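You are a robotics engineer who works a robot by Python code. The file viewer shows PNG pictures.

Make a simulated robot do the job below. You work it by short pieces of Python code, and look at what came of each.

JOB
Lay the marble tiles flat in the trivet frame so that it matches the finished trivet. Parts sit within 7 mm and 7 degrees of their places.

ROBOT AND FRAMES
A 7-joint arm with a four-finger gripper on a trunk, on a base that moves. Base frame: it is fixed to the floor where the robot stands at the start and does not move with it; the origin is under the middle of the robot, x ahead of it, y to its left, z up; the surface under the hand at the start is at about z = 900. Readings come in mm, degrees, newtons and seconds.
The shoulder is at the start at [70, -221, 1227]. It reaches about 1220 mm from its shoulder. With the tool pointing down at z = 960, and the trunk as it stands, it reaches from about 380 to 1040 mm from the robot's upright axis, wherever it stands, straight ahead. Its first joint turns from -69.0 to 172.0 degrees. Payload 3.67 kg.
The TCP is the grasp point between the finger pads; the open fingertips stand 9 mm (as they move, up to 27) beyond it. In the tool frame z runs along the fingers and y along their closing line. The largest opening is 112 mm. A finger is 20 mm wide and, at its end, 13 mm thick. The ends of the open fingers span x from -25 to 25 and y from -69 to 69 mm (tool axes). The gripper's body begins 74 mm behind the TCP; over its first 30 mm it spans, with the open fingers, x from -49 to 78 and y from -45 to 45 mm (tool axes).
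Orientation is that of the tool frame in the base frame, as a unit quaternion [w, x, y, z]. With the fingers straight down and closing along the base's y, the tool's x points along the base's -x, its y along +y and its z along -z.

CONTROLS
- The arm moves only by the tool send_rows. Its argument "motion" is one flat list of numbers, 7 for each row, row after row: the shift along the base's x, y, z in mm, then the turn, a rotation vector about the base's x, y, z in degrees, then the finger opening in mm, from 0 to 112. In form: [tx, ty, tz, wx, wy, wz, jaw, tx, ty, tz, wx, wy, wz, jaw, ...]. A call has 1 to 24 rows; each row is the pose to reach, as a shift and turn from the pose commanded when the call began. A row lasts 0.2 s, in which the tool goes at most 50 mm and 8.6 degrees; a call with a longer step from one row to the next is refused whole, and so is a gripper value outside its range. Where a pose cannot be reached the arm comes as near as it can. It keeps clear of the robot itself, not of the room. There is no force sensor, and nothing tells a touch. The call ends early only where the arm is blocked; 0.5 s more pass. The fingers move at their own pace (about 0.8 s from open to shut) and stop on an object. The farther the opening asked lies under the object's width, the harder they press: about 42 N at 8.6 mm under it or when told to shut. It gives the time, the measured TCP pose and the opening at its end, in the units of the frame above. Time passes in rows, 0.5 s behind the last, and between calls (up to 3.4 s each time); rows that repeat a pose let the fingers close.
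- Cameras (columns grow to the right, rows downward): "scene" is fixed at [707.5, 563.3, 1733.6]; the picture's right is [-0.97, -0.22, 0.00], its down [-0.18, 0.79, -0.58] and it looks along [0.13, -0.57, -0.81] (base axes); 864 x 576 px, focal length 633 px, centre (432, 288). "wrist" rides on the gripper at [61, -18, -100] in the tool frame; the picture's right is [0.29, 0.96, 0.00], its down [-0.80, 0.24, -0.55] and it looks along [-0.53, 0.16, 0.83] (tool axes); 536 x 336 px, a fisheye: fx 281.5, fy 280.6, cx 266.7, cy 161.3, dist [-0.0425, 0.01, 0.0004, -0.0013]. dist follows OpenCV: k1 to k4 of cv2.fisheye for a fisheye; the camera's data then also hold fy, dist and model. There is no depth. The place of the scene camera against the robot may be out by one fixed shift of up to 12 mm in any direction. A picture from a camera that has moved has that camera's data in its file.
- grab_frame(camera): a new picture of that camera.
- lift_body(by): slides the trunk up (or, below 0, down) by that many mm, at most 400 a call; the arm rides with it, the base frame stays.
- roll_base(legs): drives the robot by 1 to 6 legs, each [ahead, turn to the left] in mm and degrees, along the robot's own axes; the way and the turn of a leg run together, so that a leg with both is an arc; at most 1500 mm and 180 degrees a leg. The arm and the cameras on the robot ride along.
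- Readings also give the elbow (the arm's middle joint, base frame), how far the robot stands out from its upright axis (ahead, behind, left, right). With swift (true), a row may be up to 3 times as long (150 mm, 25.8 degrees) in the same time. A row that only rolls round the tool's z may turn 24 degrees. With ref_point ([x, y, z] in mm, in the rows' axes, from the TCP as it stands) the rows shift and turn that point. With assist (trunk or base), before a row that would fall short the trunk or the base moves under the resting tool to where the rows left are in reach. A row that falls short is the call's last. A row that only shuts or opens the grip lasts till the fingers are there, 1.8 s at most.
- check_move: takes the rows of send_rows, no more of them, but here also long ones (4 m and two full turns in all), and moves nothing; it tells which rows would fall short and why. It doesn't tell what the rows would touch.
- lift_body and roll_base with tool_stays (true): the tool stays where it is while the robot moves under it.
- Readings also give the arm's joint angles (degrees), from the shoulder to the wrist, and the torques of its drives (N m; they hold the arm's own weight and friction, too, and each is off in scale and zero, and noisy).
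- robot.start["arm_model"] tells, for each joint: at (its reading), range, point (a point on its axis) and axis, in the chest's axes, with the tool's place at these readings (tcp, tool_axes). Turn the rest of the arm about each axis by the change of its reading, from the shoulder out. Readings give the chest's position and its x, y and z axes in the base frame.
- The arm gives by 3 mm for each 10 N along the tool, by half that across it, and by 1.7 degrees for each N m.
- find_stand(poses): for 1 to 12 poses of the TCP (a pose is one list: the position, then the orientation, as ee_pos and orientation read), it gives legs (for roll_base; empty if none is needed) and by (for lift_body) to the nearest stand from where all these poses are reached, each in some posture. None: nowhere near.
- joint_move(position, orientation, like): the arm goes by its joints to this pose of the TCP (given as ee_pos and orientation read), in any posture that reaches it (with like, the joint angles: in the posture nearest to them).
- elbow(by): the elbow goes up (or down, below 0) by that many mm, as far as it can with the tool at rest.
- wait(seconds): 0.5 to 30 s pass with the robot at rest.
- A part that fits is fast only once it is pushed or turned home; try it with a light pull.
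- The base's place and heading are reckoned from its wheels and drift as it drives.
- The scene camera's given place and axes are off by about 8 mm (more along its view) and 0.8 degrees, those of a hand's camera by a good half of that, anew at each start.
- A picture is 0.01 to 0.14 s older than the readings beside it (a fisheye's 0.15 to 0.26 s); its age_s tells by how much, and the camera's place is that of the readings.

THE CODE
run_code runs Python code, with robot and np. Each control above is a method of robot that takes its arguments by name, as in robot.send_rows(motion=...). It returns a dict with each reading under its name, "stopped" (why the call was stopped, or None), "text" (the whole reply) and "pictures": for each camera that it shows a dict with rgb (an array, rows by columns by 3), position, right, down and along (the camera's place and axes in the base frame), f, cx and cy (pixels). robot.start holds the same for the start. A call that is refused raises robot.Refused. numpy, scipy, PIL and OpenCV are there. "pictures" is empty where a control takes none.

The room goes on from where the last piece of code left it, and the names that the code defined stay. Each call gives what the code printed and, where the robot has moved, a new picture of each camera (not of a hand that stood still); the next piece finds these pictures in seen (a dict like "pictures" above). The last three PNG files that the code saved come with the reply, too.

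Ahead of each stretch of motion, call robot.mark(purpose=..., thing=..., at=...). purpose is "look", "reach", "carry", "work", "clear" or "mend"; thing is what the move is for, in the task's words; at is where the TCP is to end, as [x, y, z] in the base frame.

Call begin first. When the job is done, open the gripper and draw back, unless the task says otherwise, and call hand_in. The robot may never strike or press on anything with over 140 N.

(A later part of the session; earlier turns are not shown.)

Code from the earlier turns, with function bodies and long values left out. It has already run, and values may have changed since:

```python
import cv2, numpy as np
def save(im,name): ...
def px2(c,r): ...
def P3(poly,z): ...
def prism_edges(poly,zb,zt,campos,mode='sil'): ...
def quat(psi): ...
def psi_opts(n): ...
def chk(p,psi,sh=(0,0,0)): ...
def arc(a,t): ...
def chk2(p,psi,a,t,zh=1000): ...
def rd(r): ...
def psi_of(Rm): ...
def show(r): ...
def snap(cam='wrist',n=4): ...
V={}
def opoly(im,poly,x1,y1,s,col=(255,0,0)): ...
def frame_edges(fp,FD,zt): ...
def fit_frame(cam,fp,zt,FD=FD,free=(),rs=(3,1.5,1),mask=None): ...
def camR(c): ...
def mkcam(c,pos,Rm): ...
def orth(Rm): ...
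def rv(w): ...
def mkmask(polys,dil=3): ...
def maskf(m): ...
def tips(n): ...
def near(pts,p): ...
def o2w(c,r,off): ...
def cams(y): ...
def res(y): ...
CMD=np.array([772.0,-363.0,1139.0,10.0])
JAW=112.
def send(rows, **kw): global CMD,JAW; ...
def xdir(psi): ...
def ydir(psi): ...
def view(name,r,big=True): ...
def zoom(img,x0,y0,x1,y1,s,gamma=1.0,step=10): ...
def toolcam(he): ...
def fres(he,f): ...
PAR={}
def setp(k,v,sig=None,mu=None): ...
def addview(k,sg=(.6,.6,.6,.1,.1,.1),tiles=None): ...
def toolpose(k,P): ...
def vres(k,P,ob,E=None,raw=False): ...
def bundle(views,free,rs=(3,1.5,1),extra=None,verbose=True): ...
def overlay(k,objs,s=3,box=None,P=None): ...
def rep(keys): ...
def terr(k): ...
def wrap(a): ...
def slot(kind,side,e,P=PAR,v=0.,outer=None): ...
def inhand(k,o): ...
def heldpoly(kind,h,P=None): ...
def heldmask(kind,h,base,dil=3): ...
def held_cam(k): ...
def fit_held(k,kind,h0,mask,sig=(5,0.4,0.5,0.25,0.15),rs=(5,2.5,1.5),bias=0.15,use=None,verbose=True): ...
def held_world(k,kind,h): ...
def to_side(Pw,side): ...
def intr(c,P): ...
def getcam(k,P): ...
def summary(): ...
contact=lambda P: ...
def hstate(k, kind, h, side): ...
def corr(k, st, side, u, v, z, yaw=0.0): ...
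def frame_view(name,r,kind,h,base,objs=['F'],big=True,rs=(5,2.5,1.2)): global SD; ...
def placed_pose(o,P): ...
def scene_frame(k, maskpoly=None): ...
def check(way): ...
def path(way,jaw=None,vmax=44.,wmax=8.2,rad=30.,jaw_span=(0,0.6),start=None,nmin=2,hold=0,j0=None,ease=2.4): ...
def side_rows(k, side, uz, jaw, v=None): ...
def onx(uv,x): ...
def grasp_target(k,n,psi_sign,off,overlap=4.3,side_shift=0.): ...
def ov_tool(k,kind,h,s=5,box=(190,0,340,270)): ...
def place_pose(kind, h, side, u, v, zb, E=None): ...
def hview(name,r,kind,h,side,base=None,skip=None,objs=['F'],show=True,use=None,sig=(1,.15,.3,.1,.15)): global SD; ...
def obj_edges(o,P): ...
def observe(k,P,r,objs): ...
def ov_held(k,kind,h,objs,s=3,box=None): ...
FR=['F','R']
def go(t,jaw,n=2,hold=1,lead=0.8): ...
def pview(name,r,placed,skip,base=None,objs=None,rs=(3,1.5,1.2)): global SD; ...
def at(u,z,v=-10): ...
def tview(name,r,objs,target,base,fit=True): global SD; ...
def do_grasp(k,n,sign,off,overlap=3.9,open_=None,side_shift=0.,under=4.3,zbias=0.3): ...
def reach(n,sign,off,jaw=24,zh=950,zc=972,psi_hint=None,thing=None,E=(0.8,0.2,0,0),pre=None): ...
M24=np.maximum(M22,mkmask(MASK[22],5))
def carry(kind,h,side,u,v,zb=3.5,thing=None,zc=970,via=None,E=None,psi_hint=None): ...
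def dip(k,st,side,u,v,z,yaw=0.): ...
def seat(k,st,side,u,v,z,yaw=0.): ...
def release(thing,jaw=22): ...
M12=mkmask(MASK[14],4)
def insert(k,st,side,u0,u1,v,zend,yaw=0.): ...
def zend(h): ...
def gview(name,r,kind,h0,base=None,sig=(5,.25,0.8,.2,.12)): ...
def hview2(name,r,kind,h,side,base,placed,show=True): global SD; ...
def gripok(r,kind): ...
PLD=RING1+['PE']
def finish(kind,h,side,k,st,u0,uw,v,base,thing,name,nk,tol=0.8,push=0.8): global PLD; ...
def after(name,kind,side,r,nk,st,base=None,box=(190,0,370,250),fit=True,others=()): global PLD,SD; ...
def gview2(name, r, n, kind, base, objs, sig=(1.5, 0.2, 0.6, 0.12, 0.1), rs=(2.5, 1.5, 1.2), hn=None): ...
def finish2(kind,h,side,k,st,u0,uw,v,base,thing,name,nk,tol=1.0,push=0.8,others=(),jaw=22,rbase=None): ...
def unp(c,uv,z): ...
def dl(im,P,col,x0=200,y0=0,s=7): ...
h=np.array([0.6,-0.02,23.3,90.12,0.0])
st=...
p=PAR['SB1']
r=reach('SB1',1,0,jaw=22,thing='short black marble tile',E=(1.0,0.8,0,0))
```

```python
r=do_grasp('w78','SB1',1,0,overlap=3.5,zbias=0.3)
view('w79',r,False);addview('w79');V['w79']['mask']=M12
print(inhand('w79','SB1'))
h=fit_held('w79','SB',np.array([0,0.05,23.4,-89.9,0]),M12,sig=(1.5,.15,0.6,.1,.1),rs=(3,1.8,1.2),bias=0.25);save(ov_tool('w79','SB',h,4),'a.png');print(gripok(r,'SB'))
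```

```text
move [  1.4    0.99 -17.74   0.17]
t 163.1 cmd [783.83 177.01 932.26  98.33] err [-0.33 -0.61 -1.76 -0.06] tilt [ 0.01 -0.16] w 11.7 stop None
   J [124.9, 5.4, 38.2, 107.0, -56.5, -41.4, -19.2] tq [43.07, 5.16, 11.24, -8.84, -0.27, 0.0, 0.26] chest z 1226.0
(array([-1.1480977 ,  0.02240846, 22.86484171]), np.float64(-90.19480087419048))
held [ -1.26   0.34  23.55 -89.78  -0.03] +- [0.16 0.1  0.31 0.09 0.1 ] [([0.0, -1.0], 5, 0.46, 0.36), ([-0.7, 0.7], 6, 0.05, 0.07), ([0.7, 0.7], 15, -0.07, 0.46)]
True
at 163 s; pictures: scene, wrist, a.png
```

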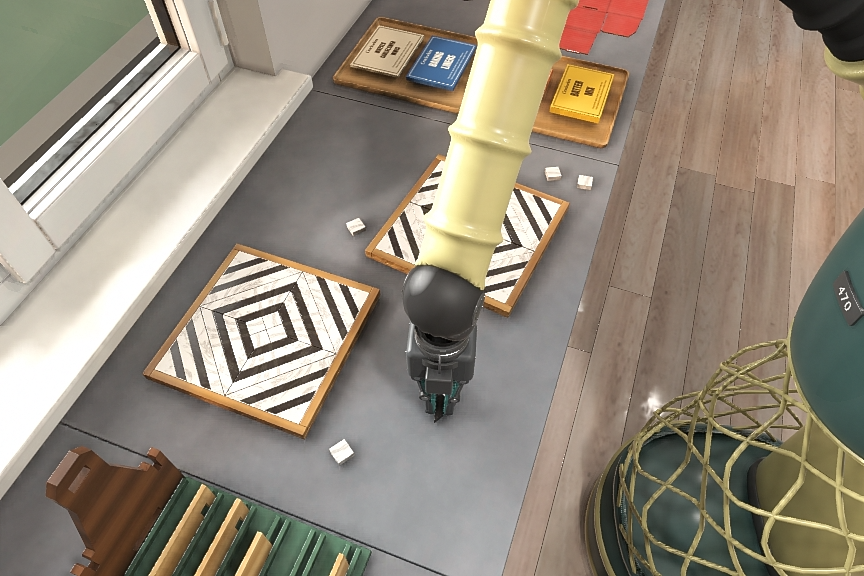

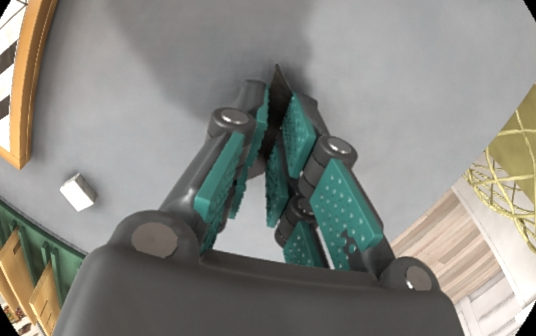

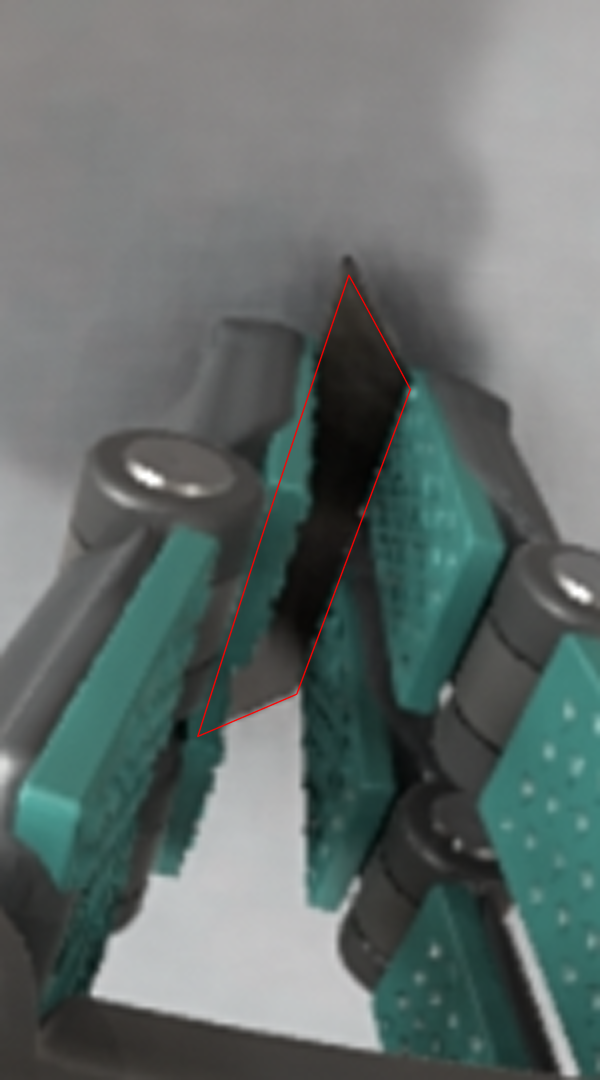

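```python
h=np.array([-1.1,0.1,23.4,-89.9,0.0])
r=carry('SB',h,0,37.3,0.2,thing='short black marble tile')
st=hview2('w80',r,'SB',h,0,M12,PLD)
```

```text
11 rows to [ 829.4 -115.9  952.2  119.9]
t 166.1 cmd [ 829.43 -115.91  952.24  119.88] err [-0.73 -0.69 -2.44 -0.14] tilt [ 0. -0.] w 11.7 stop None
   J [132.4, 35.6, 26.0, 116.9, -68.7, -46.5, -56.5] tq [37.71, -8.95, 13.69, -6.35, -0.39, -0.09, 0.2] chest z 1225.3
w80 F:533/0.13 R:525/0.24
terr [-0.28 -1.3  -0.97 -0.12  0.11 -0.04] sd [0.07 0.07 0.05] state u,v,yaw,z,dz [35.57 -0.81 -0.12  1.63  0.11]
at 166 s; pictures: scene, wrist, w.png
```

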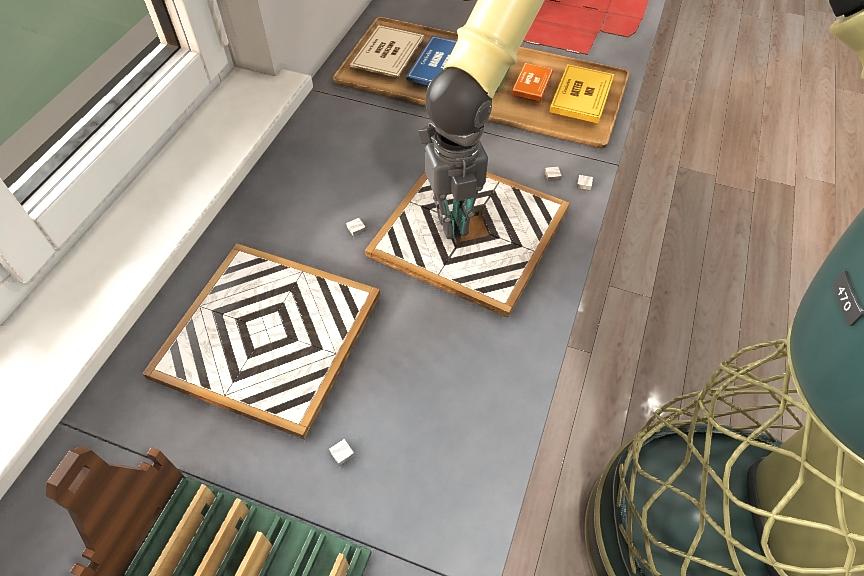

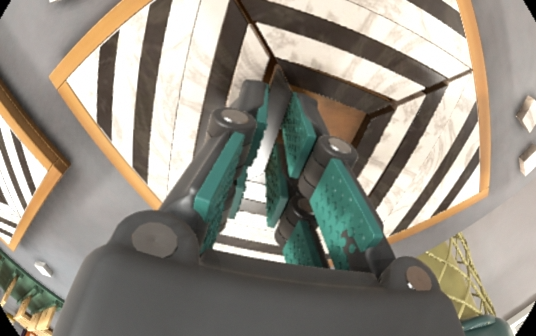

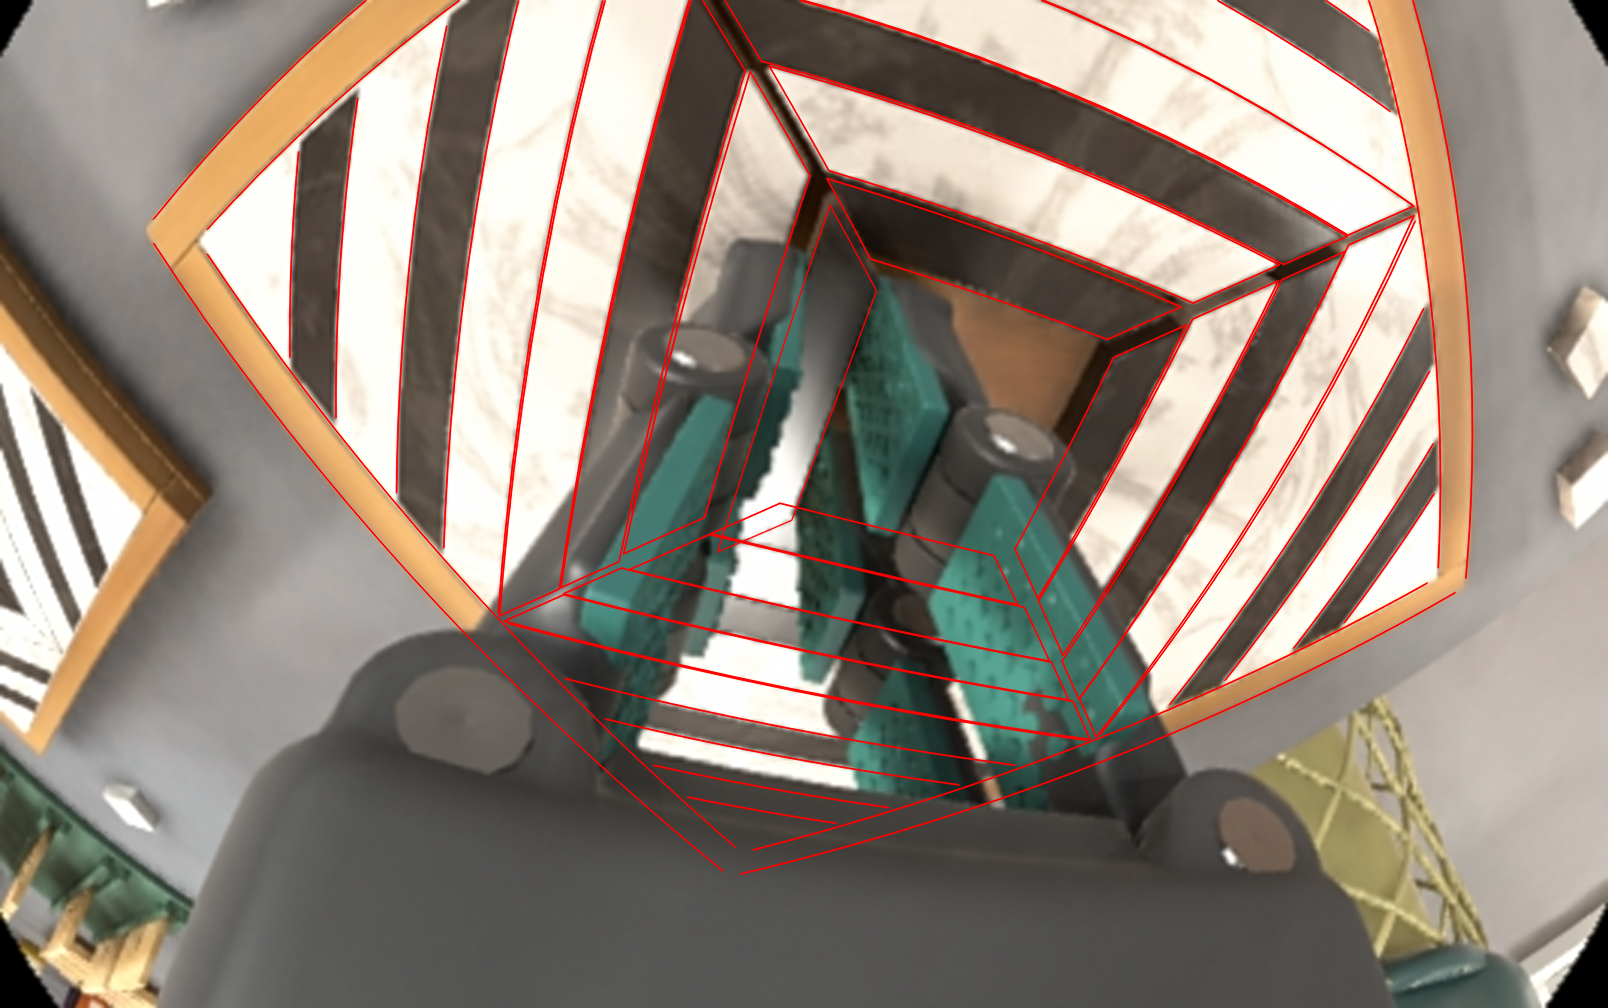

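```python
st=finish2('SB',h,0,'w80',st,37.2,39.1,0.2,M12,'short black marble tile','PP','w81',push=0.6,tol=1.3,others=['PL_','PM'],jaw=22)
```

```text
move [ 0.92  1.67 -3.93  0.12] [ 3.09  2.92 -6.73  0.12]
t 167.4 cmd [ 832.52 -112.99  945.51  120.  ] err [-1.82 -0.81  1.89 -0.26] tilt [-0.06 -0.1 ] w 11.7 stop None
   J [131.6, 35.0, 26.2, 116.2, -68.3, -46.5, -56.7] tq [35.99, -9.9, 12.79, -10.25, -0.69, 1.32, 0.18] chest z 1227.1
w81 F:526/0.14 R:524/0.19
terr [-0.43 -0.87  2.5  -0.28  0.02 -0.1 ] sd [0.06 0.07 0.05] state u,v,yaw,z,dz [39.72  0.63 -0.16 -1.63  0.12]
NOT released
at 167 s; pictures: scene, wrist, b.png
```

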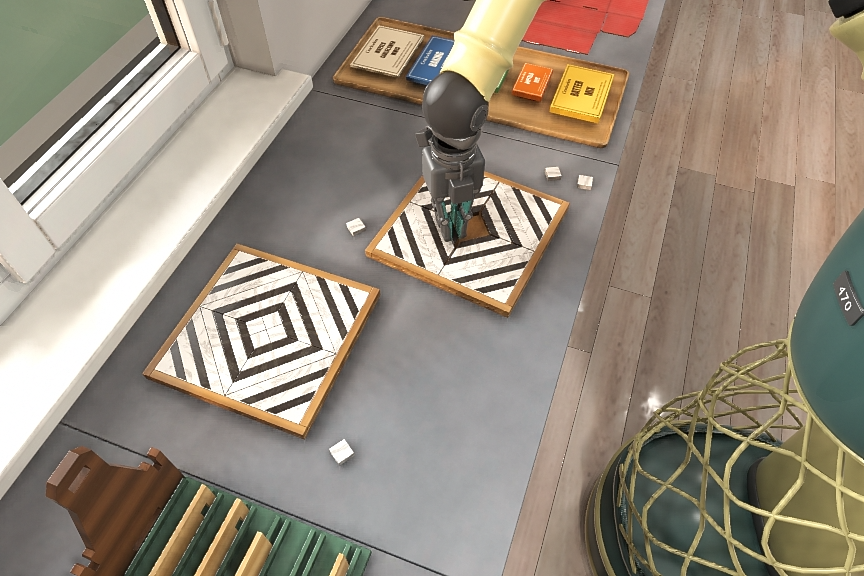

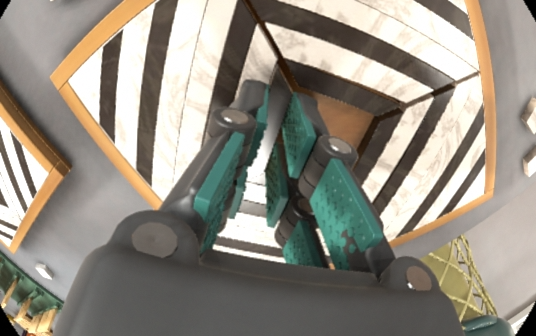

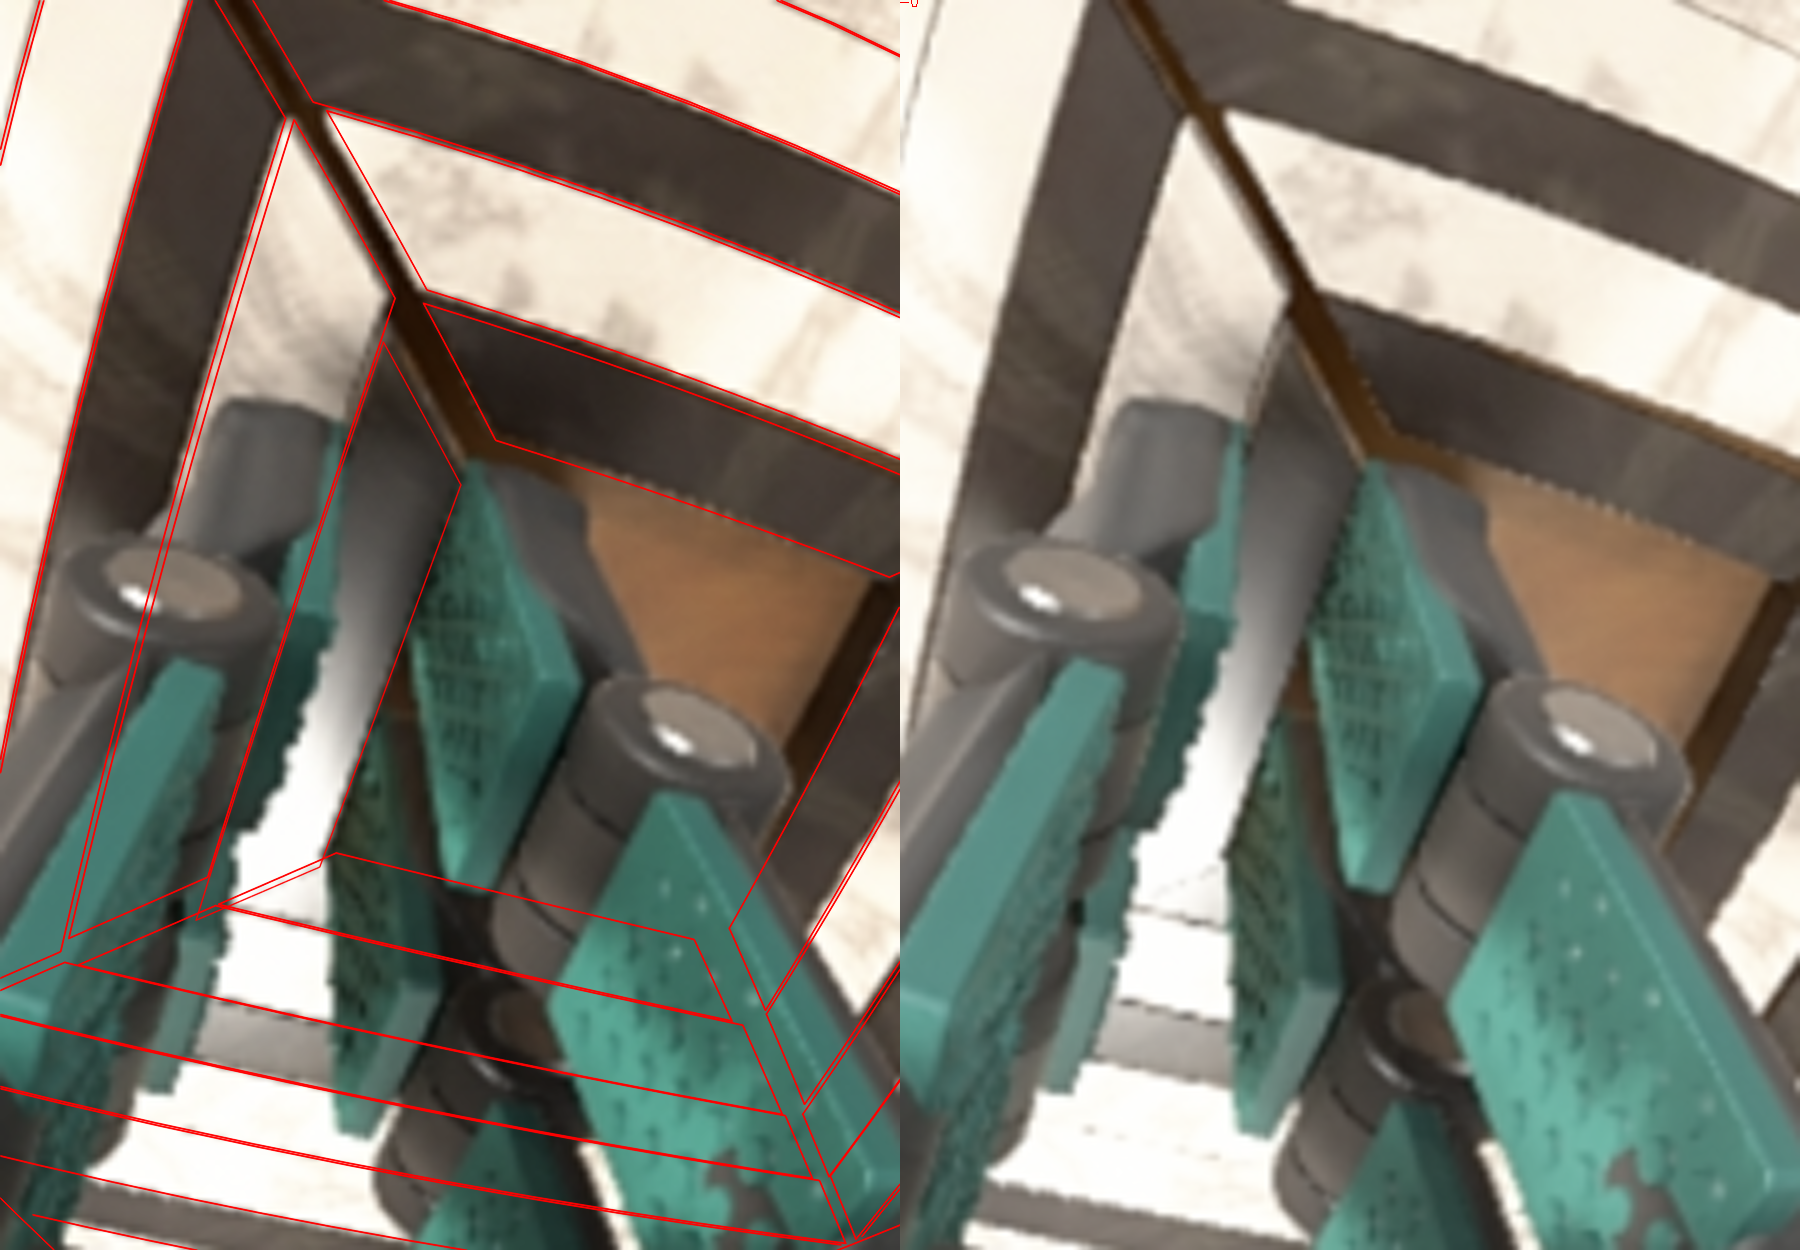

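```python
ims=[zoom(V[k]['rgb'],235,50,310,195,8,0.8,step=10) for k in ('w79','w80','w81')]
save(np.hstack(ims),'a.png')
sc=snap('scene');save(zoom(sc['rgb'],410,170,530,280,9,0.8,step=1000),'b.png')
```

```text
at 167 s; pictures: a.png, b.png
```

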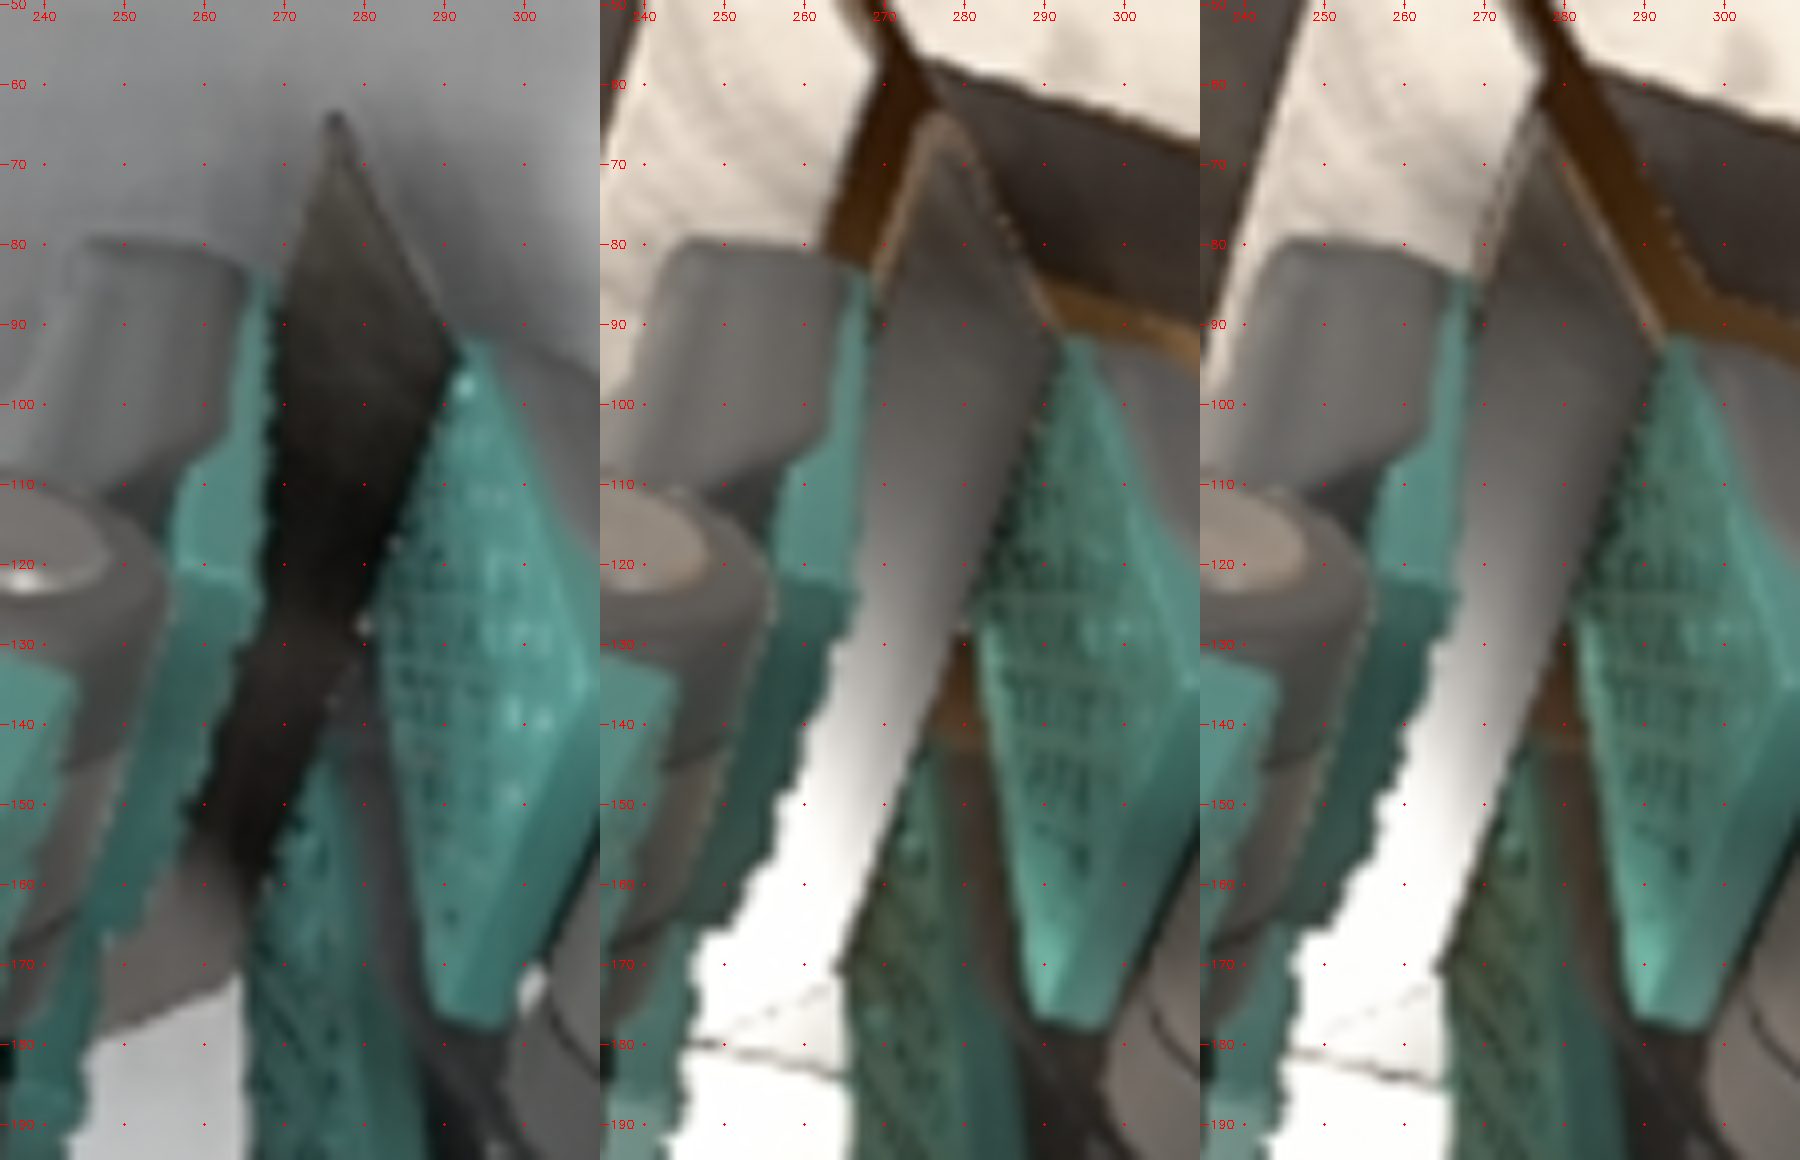

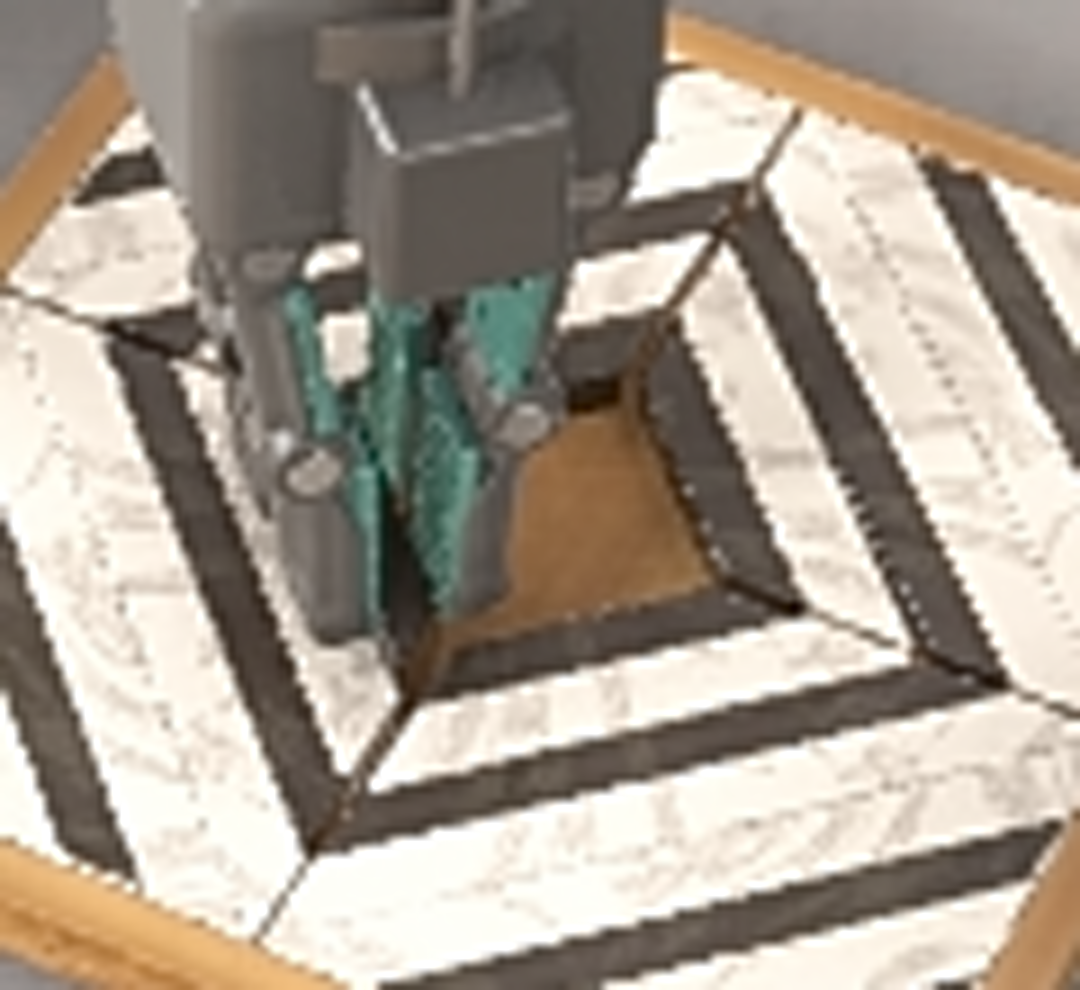

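```python
st80=hstate('w80','SB',h,0)
a=corr('w80',st80,0,38.1,0.2,-3.6);b=corr('w80',st80,0,38.3,0.2,-5.1);print(a-CMD,b-CMD)
r=send([list(a)+[JAW],list(a)+[JAW],list(b)+[JAW],list(b)+[JAW]])
st=hview2('w82',r,'SB',h,0,M12,PLD,show=False)
save(np.hstack([ov_held('w82','SB',h,FR+PLD,5,(200,0,380,250)),zoom(V['w82']['rgb'],200,0,380,250,5,0.8,step=1000)]),'b.png')
```

```text
[-1.38869601 -0.79468447  1.50055466  0.        ] [-1.215109   -0.69534891  0.00055466  0.        ]
t 168.3 cmd [ 831.3  -113.69  945.51  120.  ] err [-0.8  -0.11  1.89 -0.26] tilt [ 0.1  -0.06] w 11.7 stop None
   J [131.7, 35.0, 26.1, 116.3, -68.5, -46.3, -56.6] tq [35.52, -10.23, 13.3, -7.82, -0.56, 0.9, 0.08] chest z 1227.0
w82 F:527/0.14 R:523/0.20
terr [ 0.69 -0.15  2.53 -0.25  0.07 -0.1 ] sd [0.06 0.07 0.05] state u,v,yaw,z,dz [39.67  0.69 -0.13 -1.6   0.15]
at 168 s; pictures: scene, wrist, b.png
```

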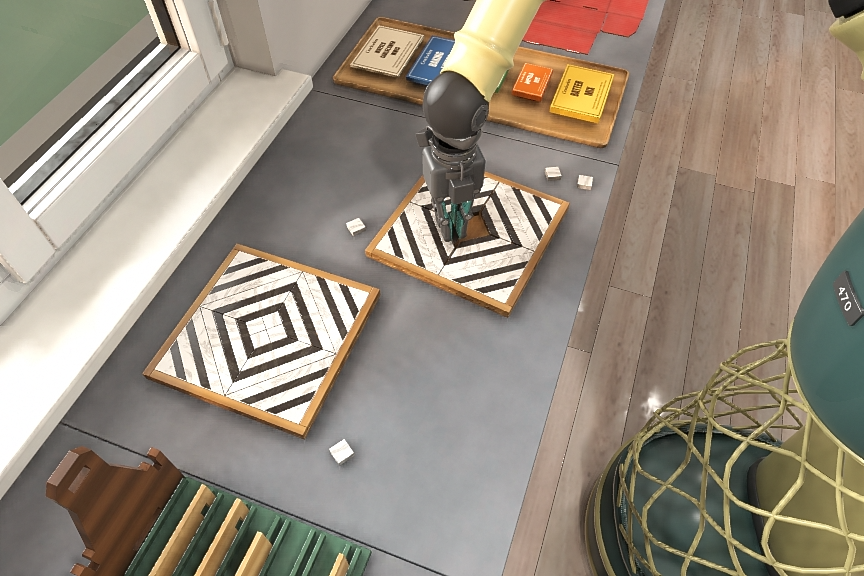

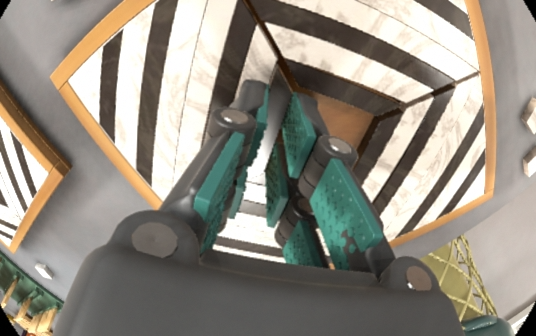

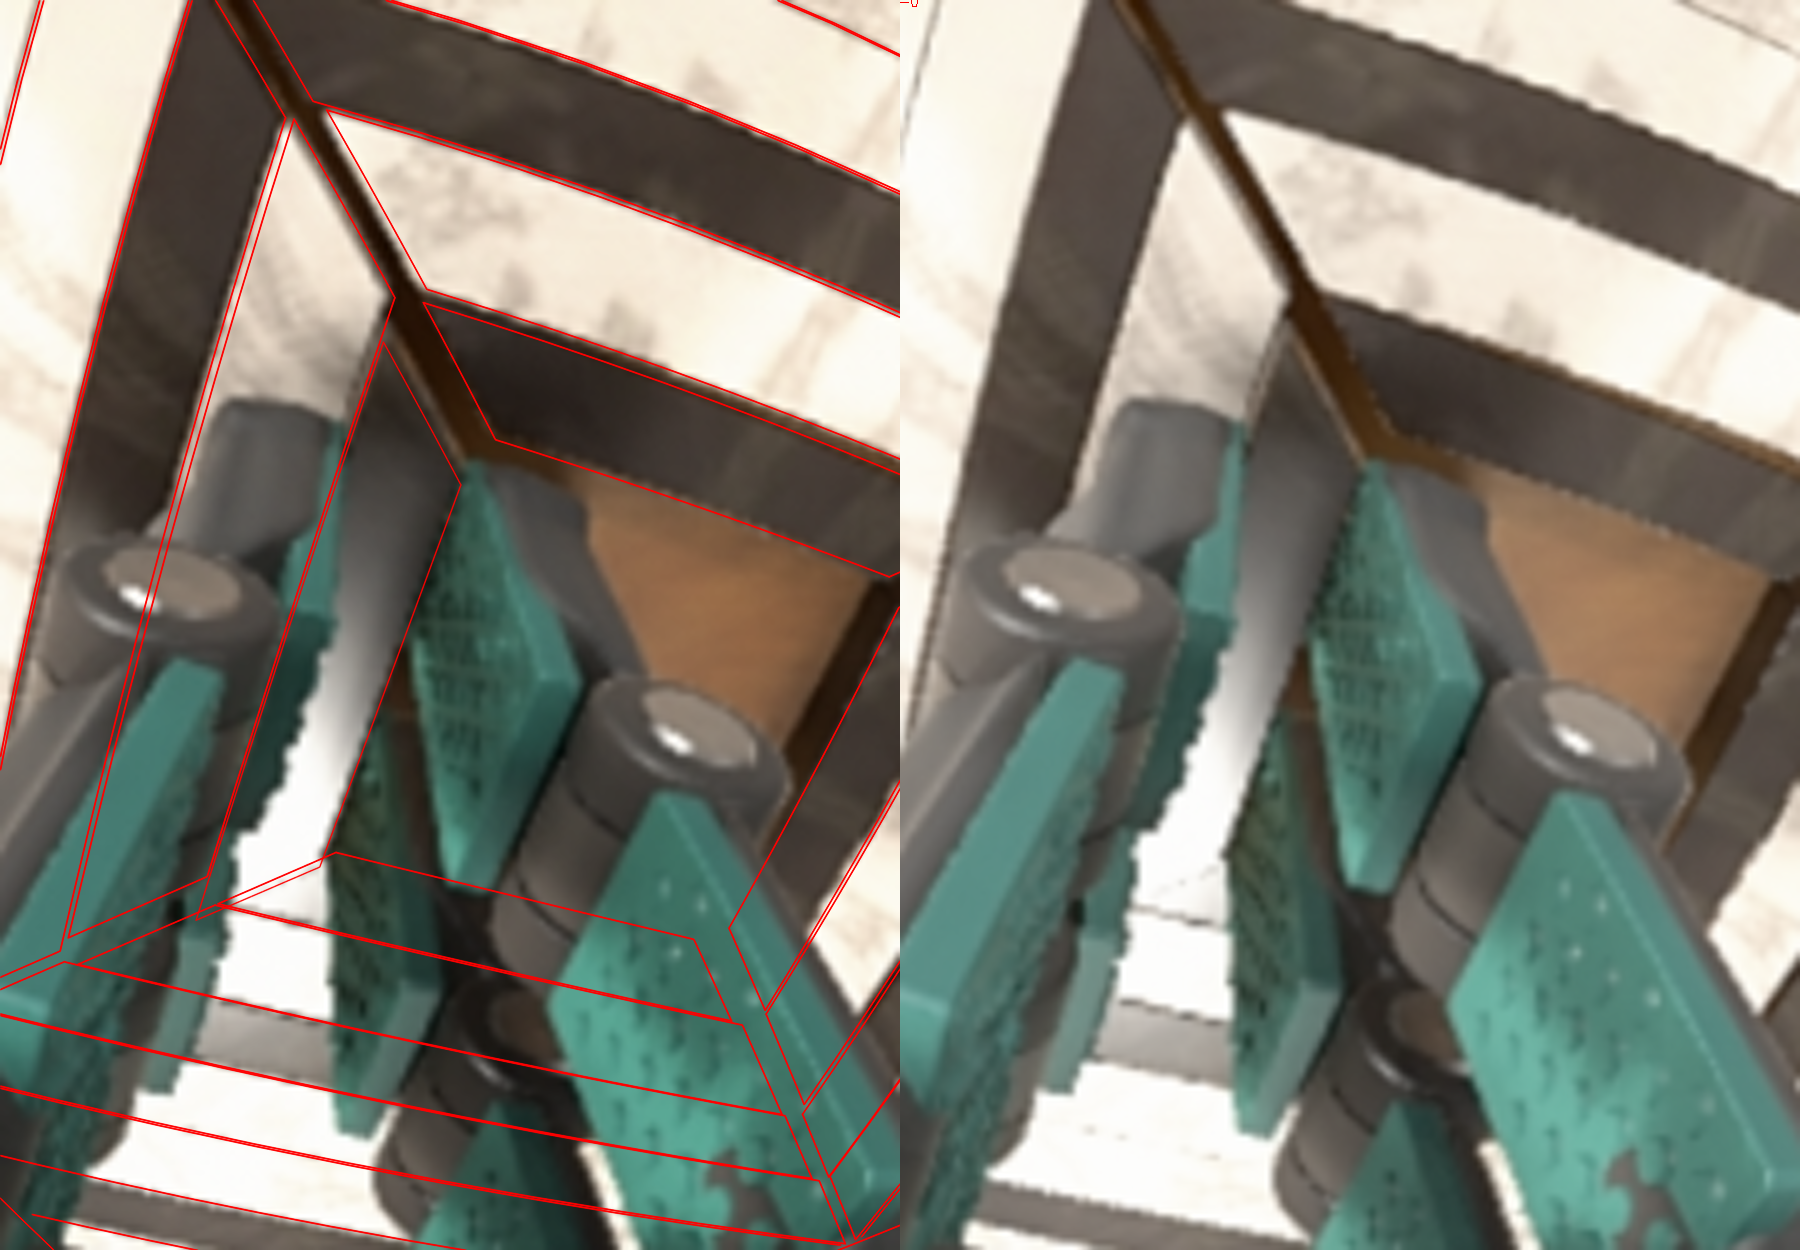

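```python
a=corr('w82',st,0,37.6,0.4,-1.4);b=corr('w82',st,0,37.6,0.4,-4.2);print(a-CMD,b-CMD)
r=send([list(a)+[JAW],list(a)+[JAW],list(b)+[JAW],list(b)+[JAW]])
st=hview2('w83',r,'SB',h,0,M12,PLD,show=False)
save(np.hstack([ov_held('w83','SB',h,FR+PLD,5,(200,0,380,250)),zoom(V['w83']['rgb'],200,0,380,250,5,0.8,step=1000)]),'b.png')
```

```text
[-1.64471835 -1.28801781  0.20226773  0.12715536] [-1.64471835 -1.28801781 -2.59773227  0.12715536]
t 169.2 cmd [ 829.66 -114.97  942.91  120.13] err [ 0.54 -0.23  1.79  0.12] tilt [0.16 0.04] w 11.7 stop None
   J [131.5, 35.1, 25.9, 116.4, -68.8, -45.9, -56.9] tq [36.13, -7.62, 11.47, -6.89, -0.5, 0.14, 0.18] chest z 1227.1
w83 F:522/0.13 R:527/0.23
terr [ 1.83  0.57  1.67  0.11  0.04 -0.1 ] sd [0.06 0.07 0.05] state u,v,yaw,z,dz [38.93  0.5   0.36 -5.06  0.14]
at 169 s; pictures: scene, wrist, b.png
```

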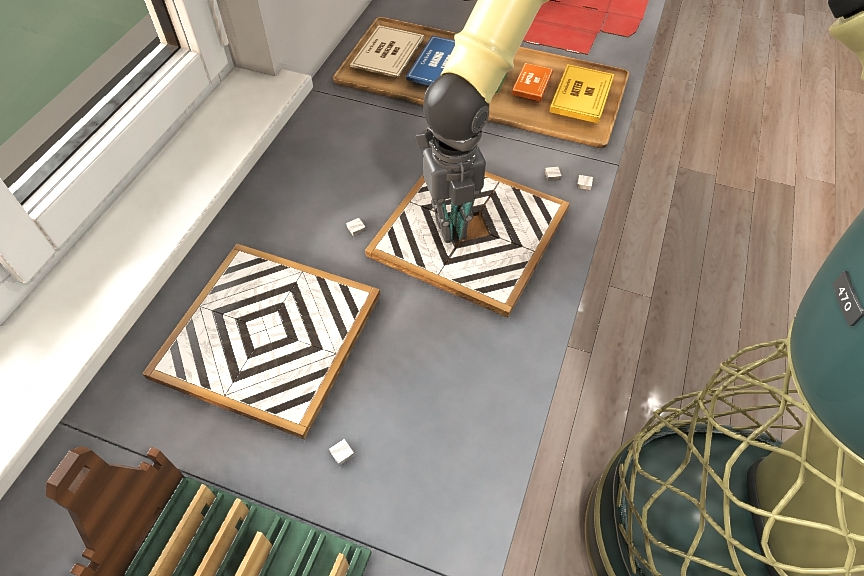

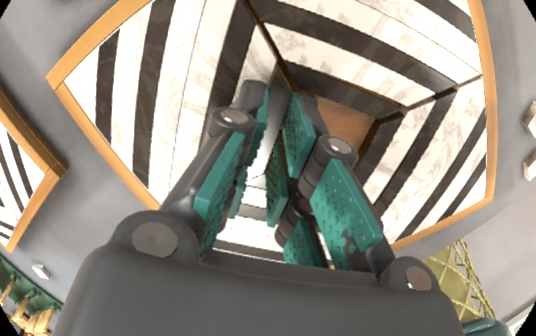

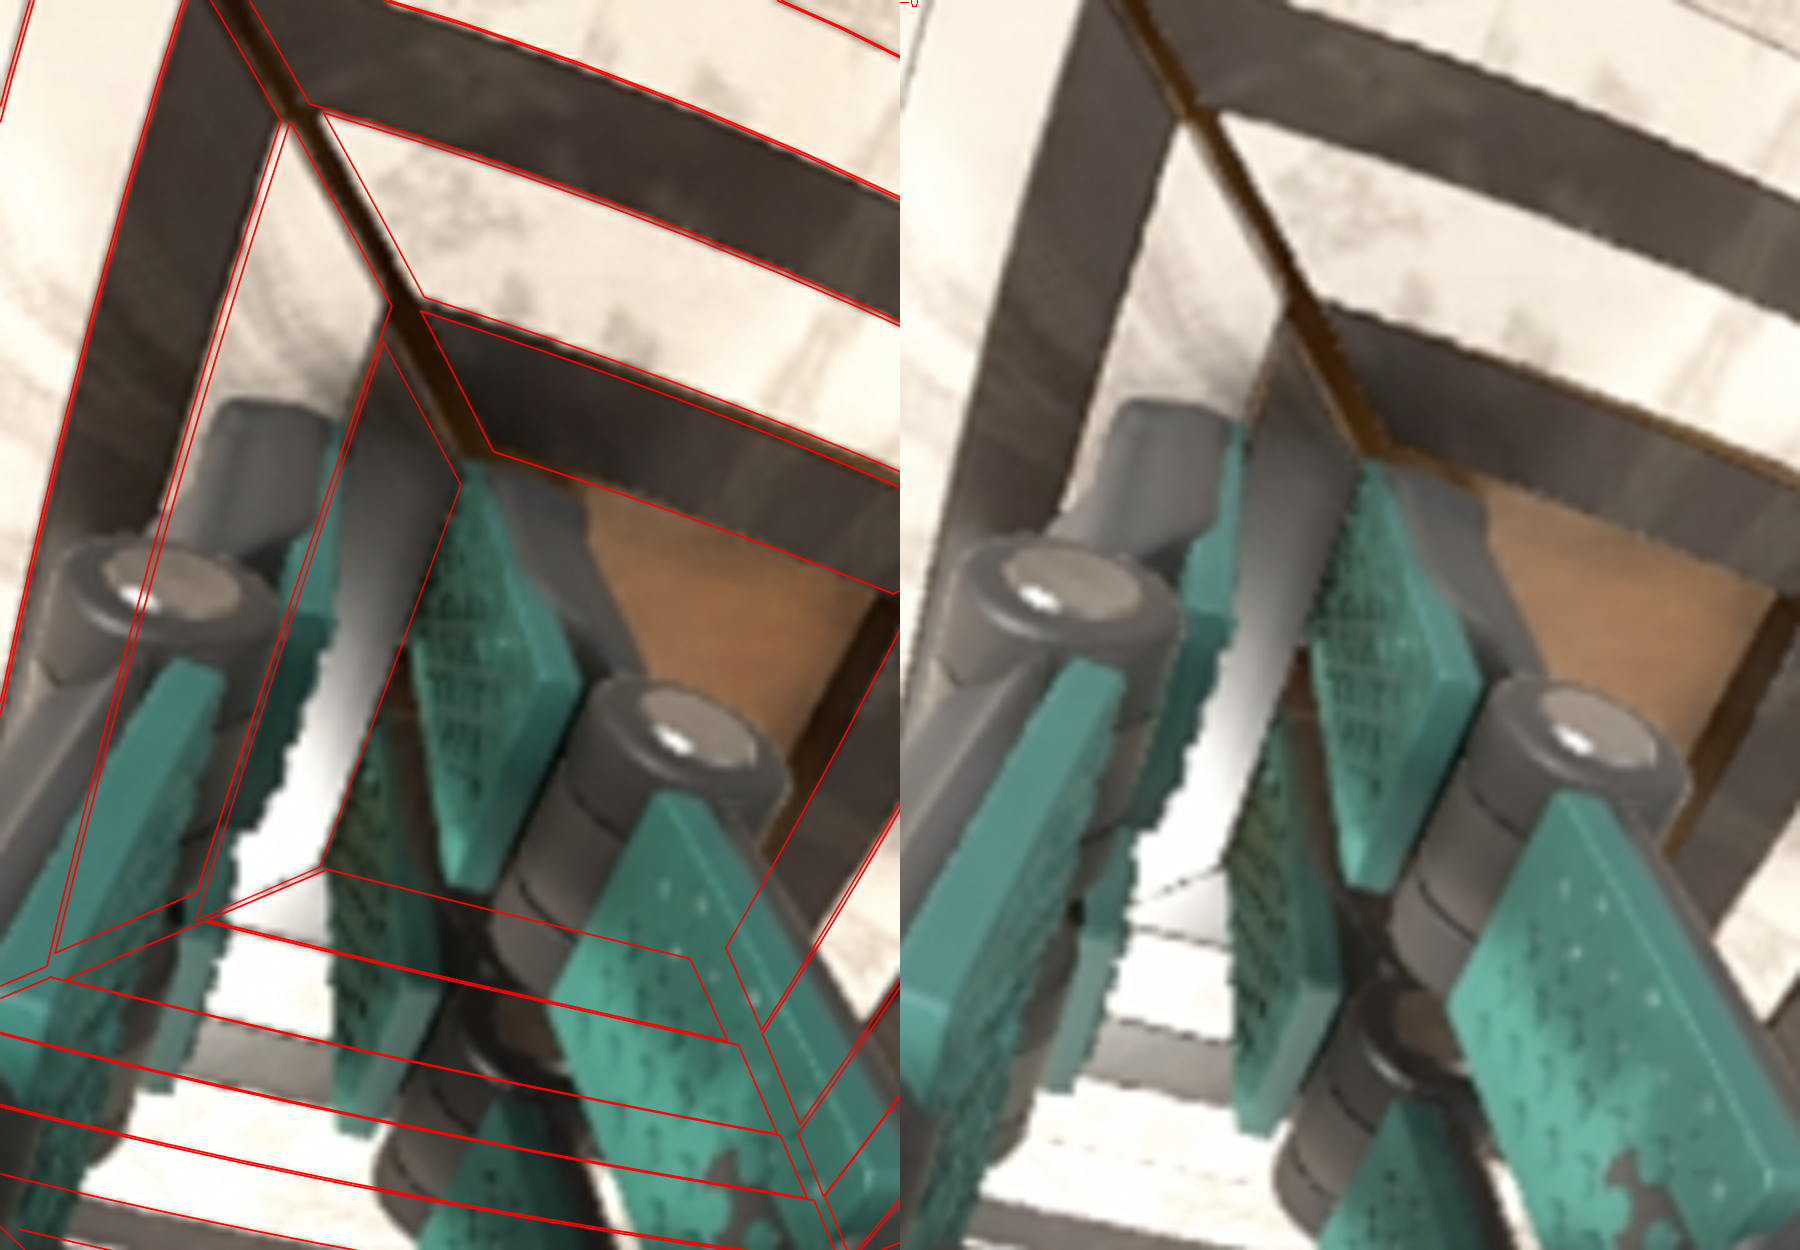

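```python
r=release('short black marble tile')
after('PP','SB',0,r,'w84',st,others=['PL_','PM','PN','PO'],box=(220,20,420,220))
```

```text
t 170.0 cmd [ 829.66 -114.97  942.91  120.13] err [ 0.44 -0.53  2.09  0.12] tilt [0.21 0.14] w 21.7 stop None
   J [131.6, 35.1, 25.9, 116.5, -68.9, -45.8, -56.8] tq [35.53, -10.21, 11.73, -6.46, -0.44, 0.42, 0.22] chest z 1227.0
at 170 s; pictures: scene, wrist, a.png
```

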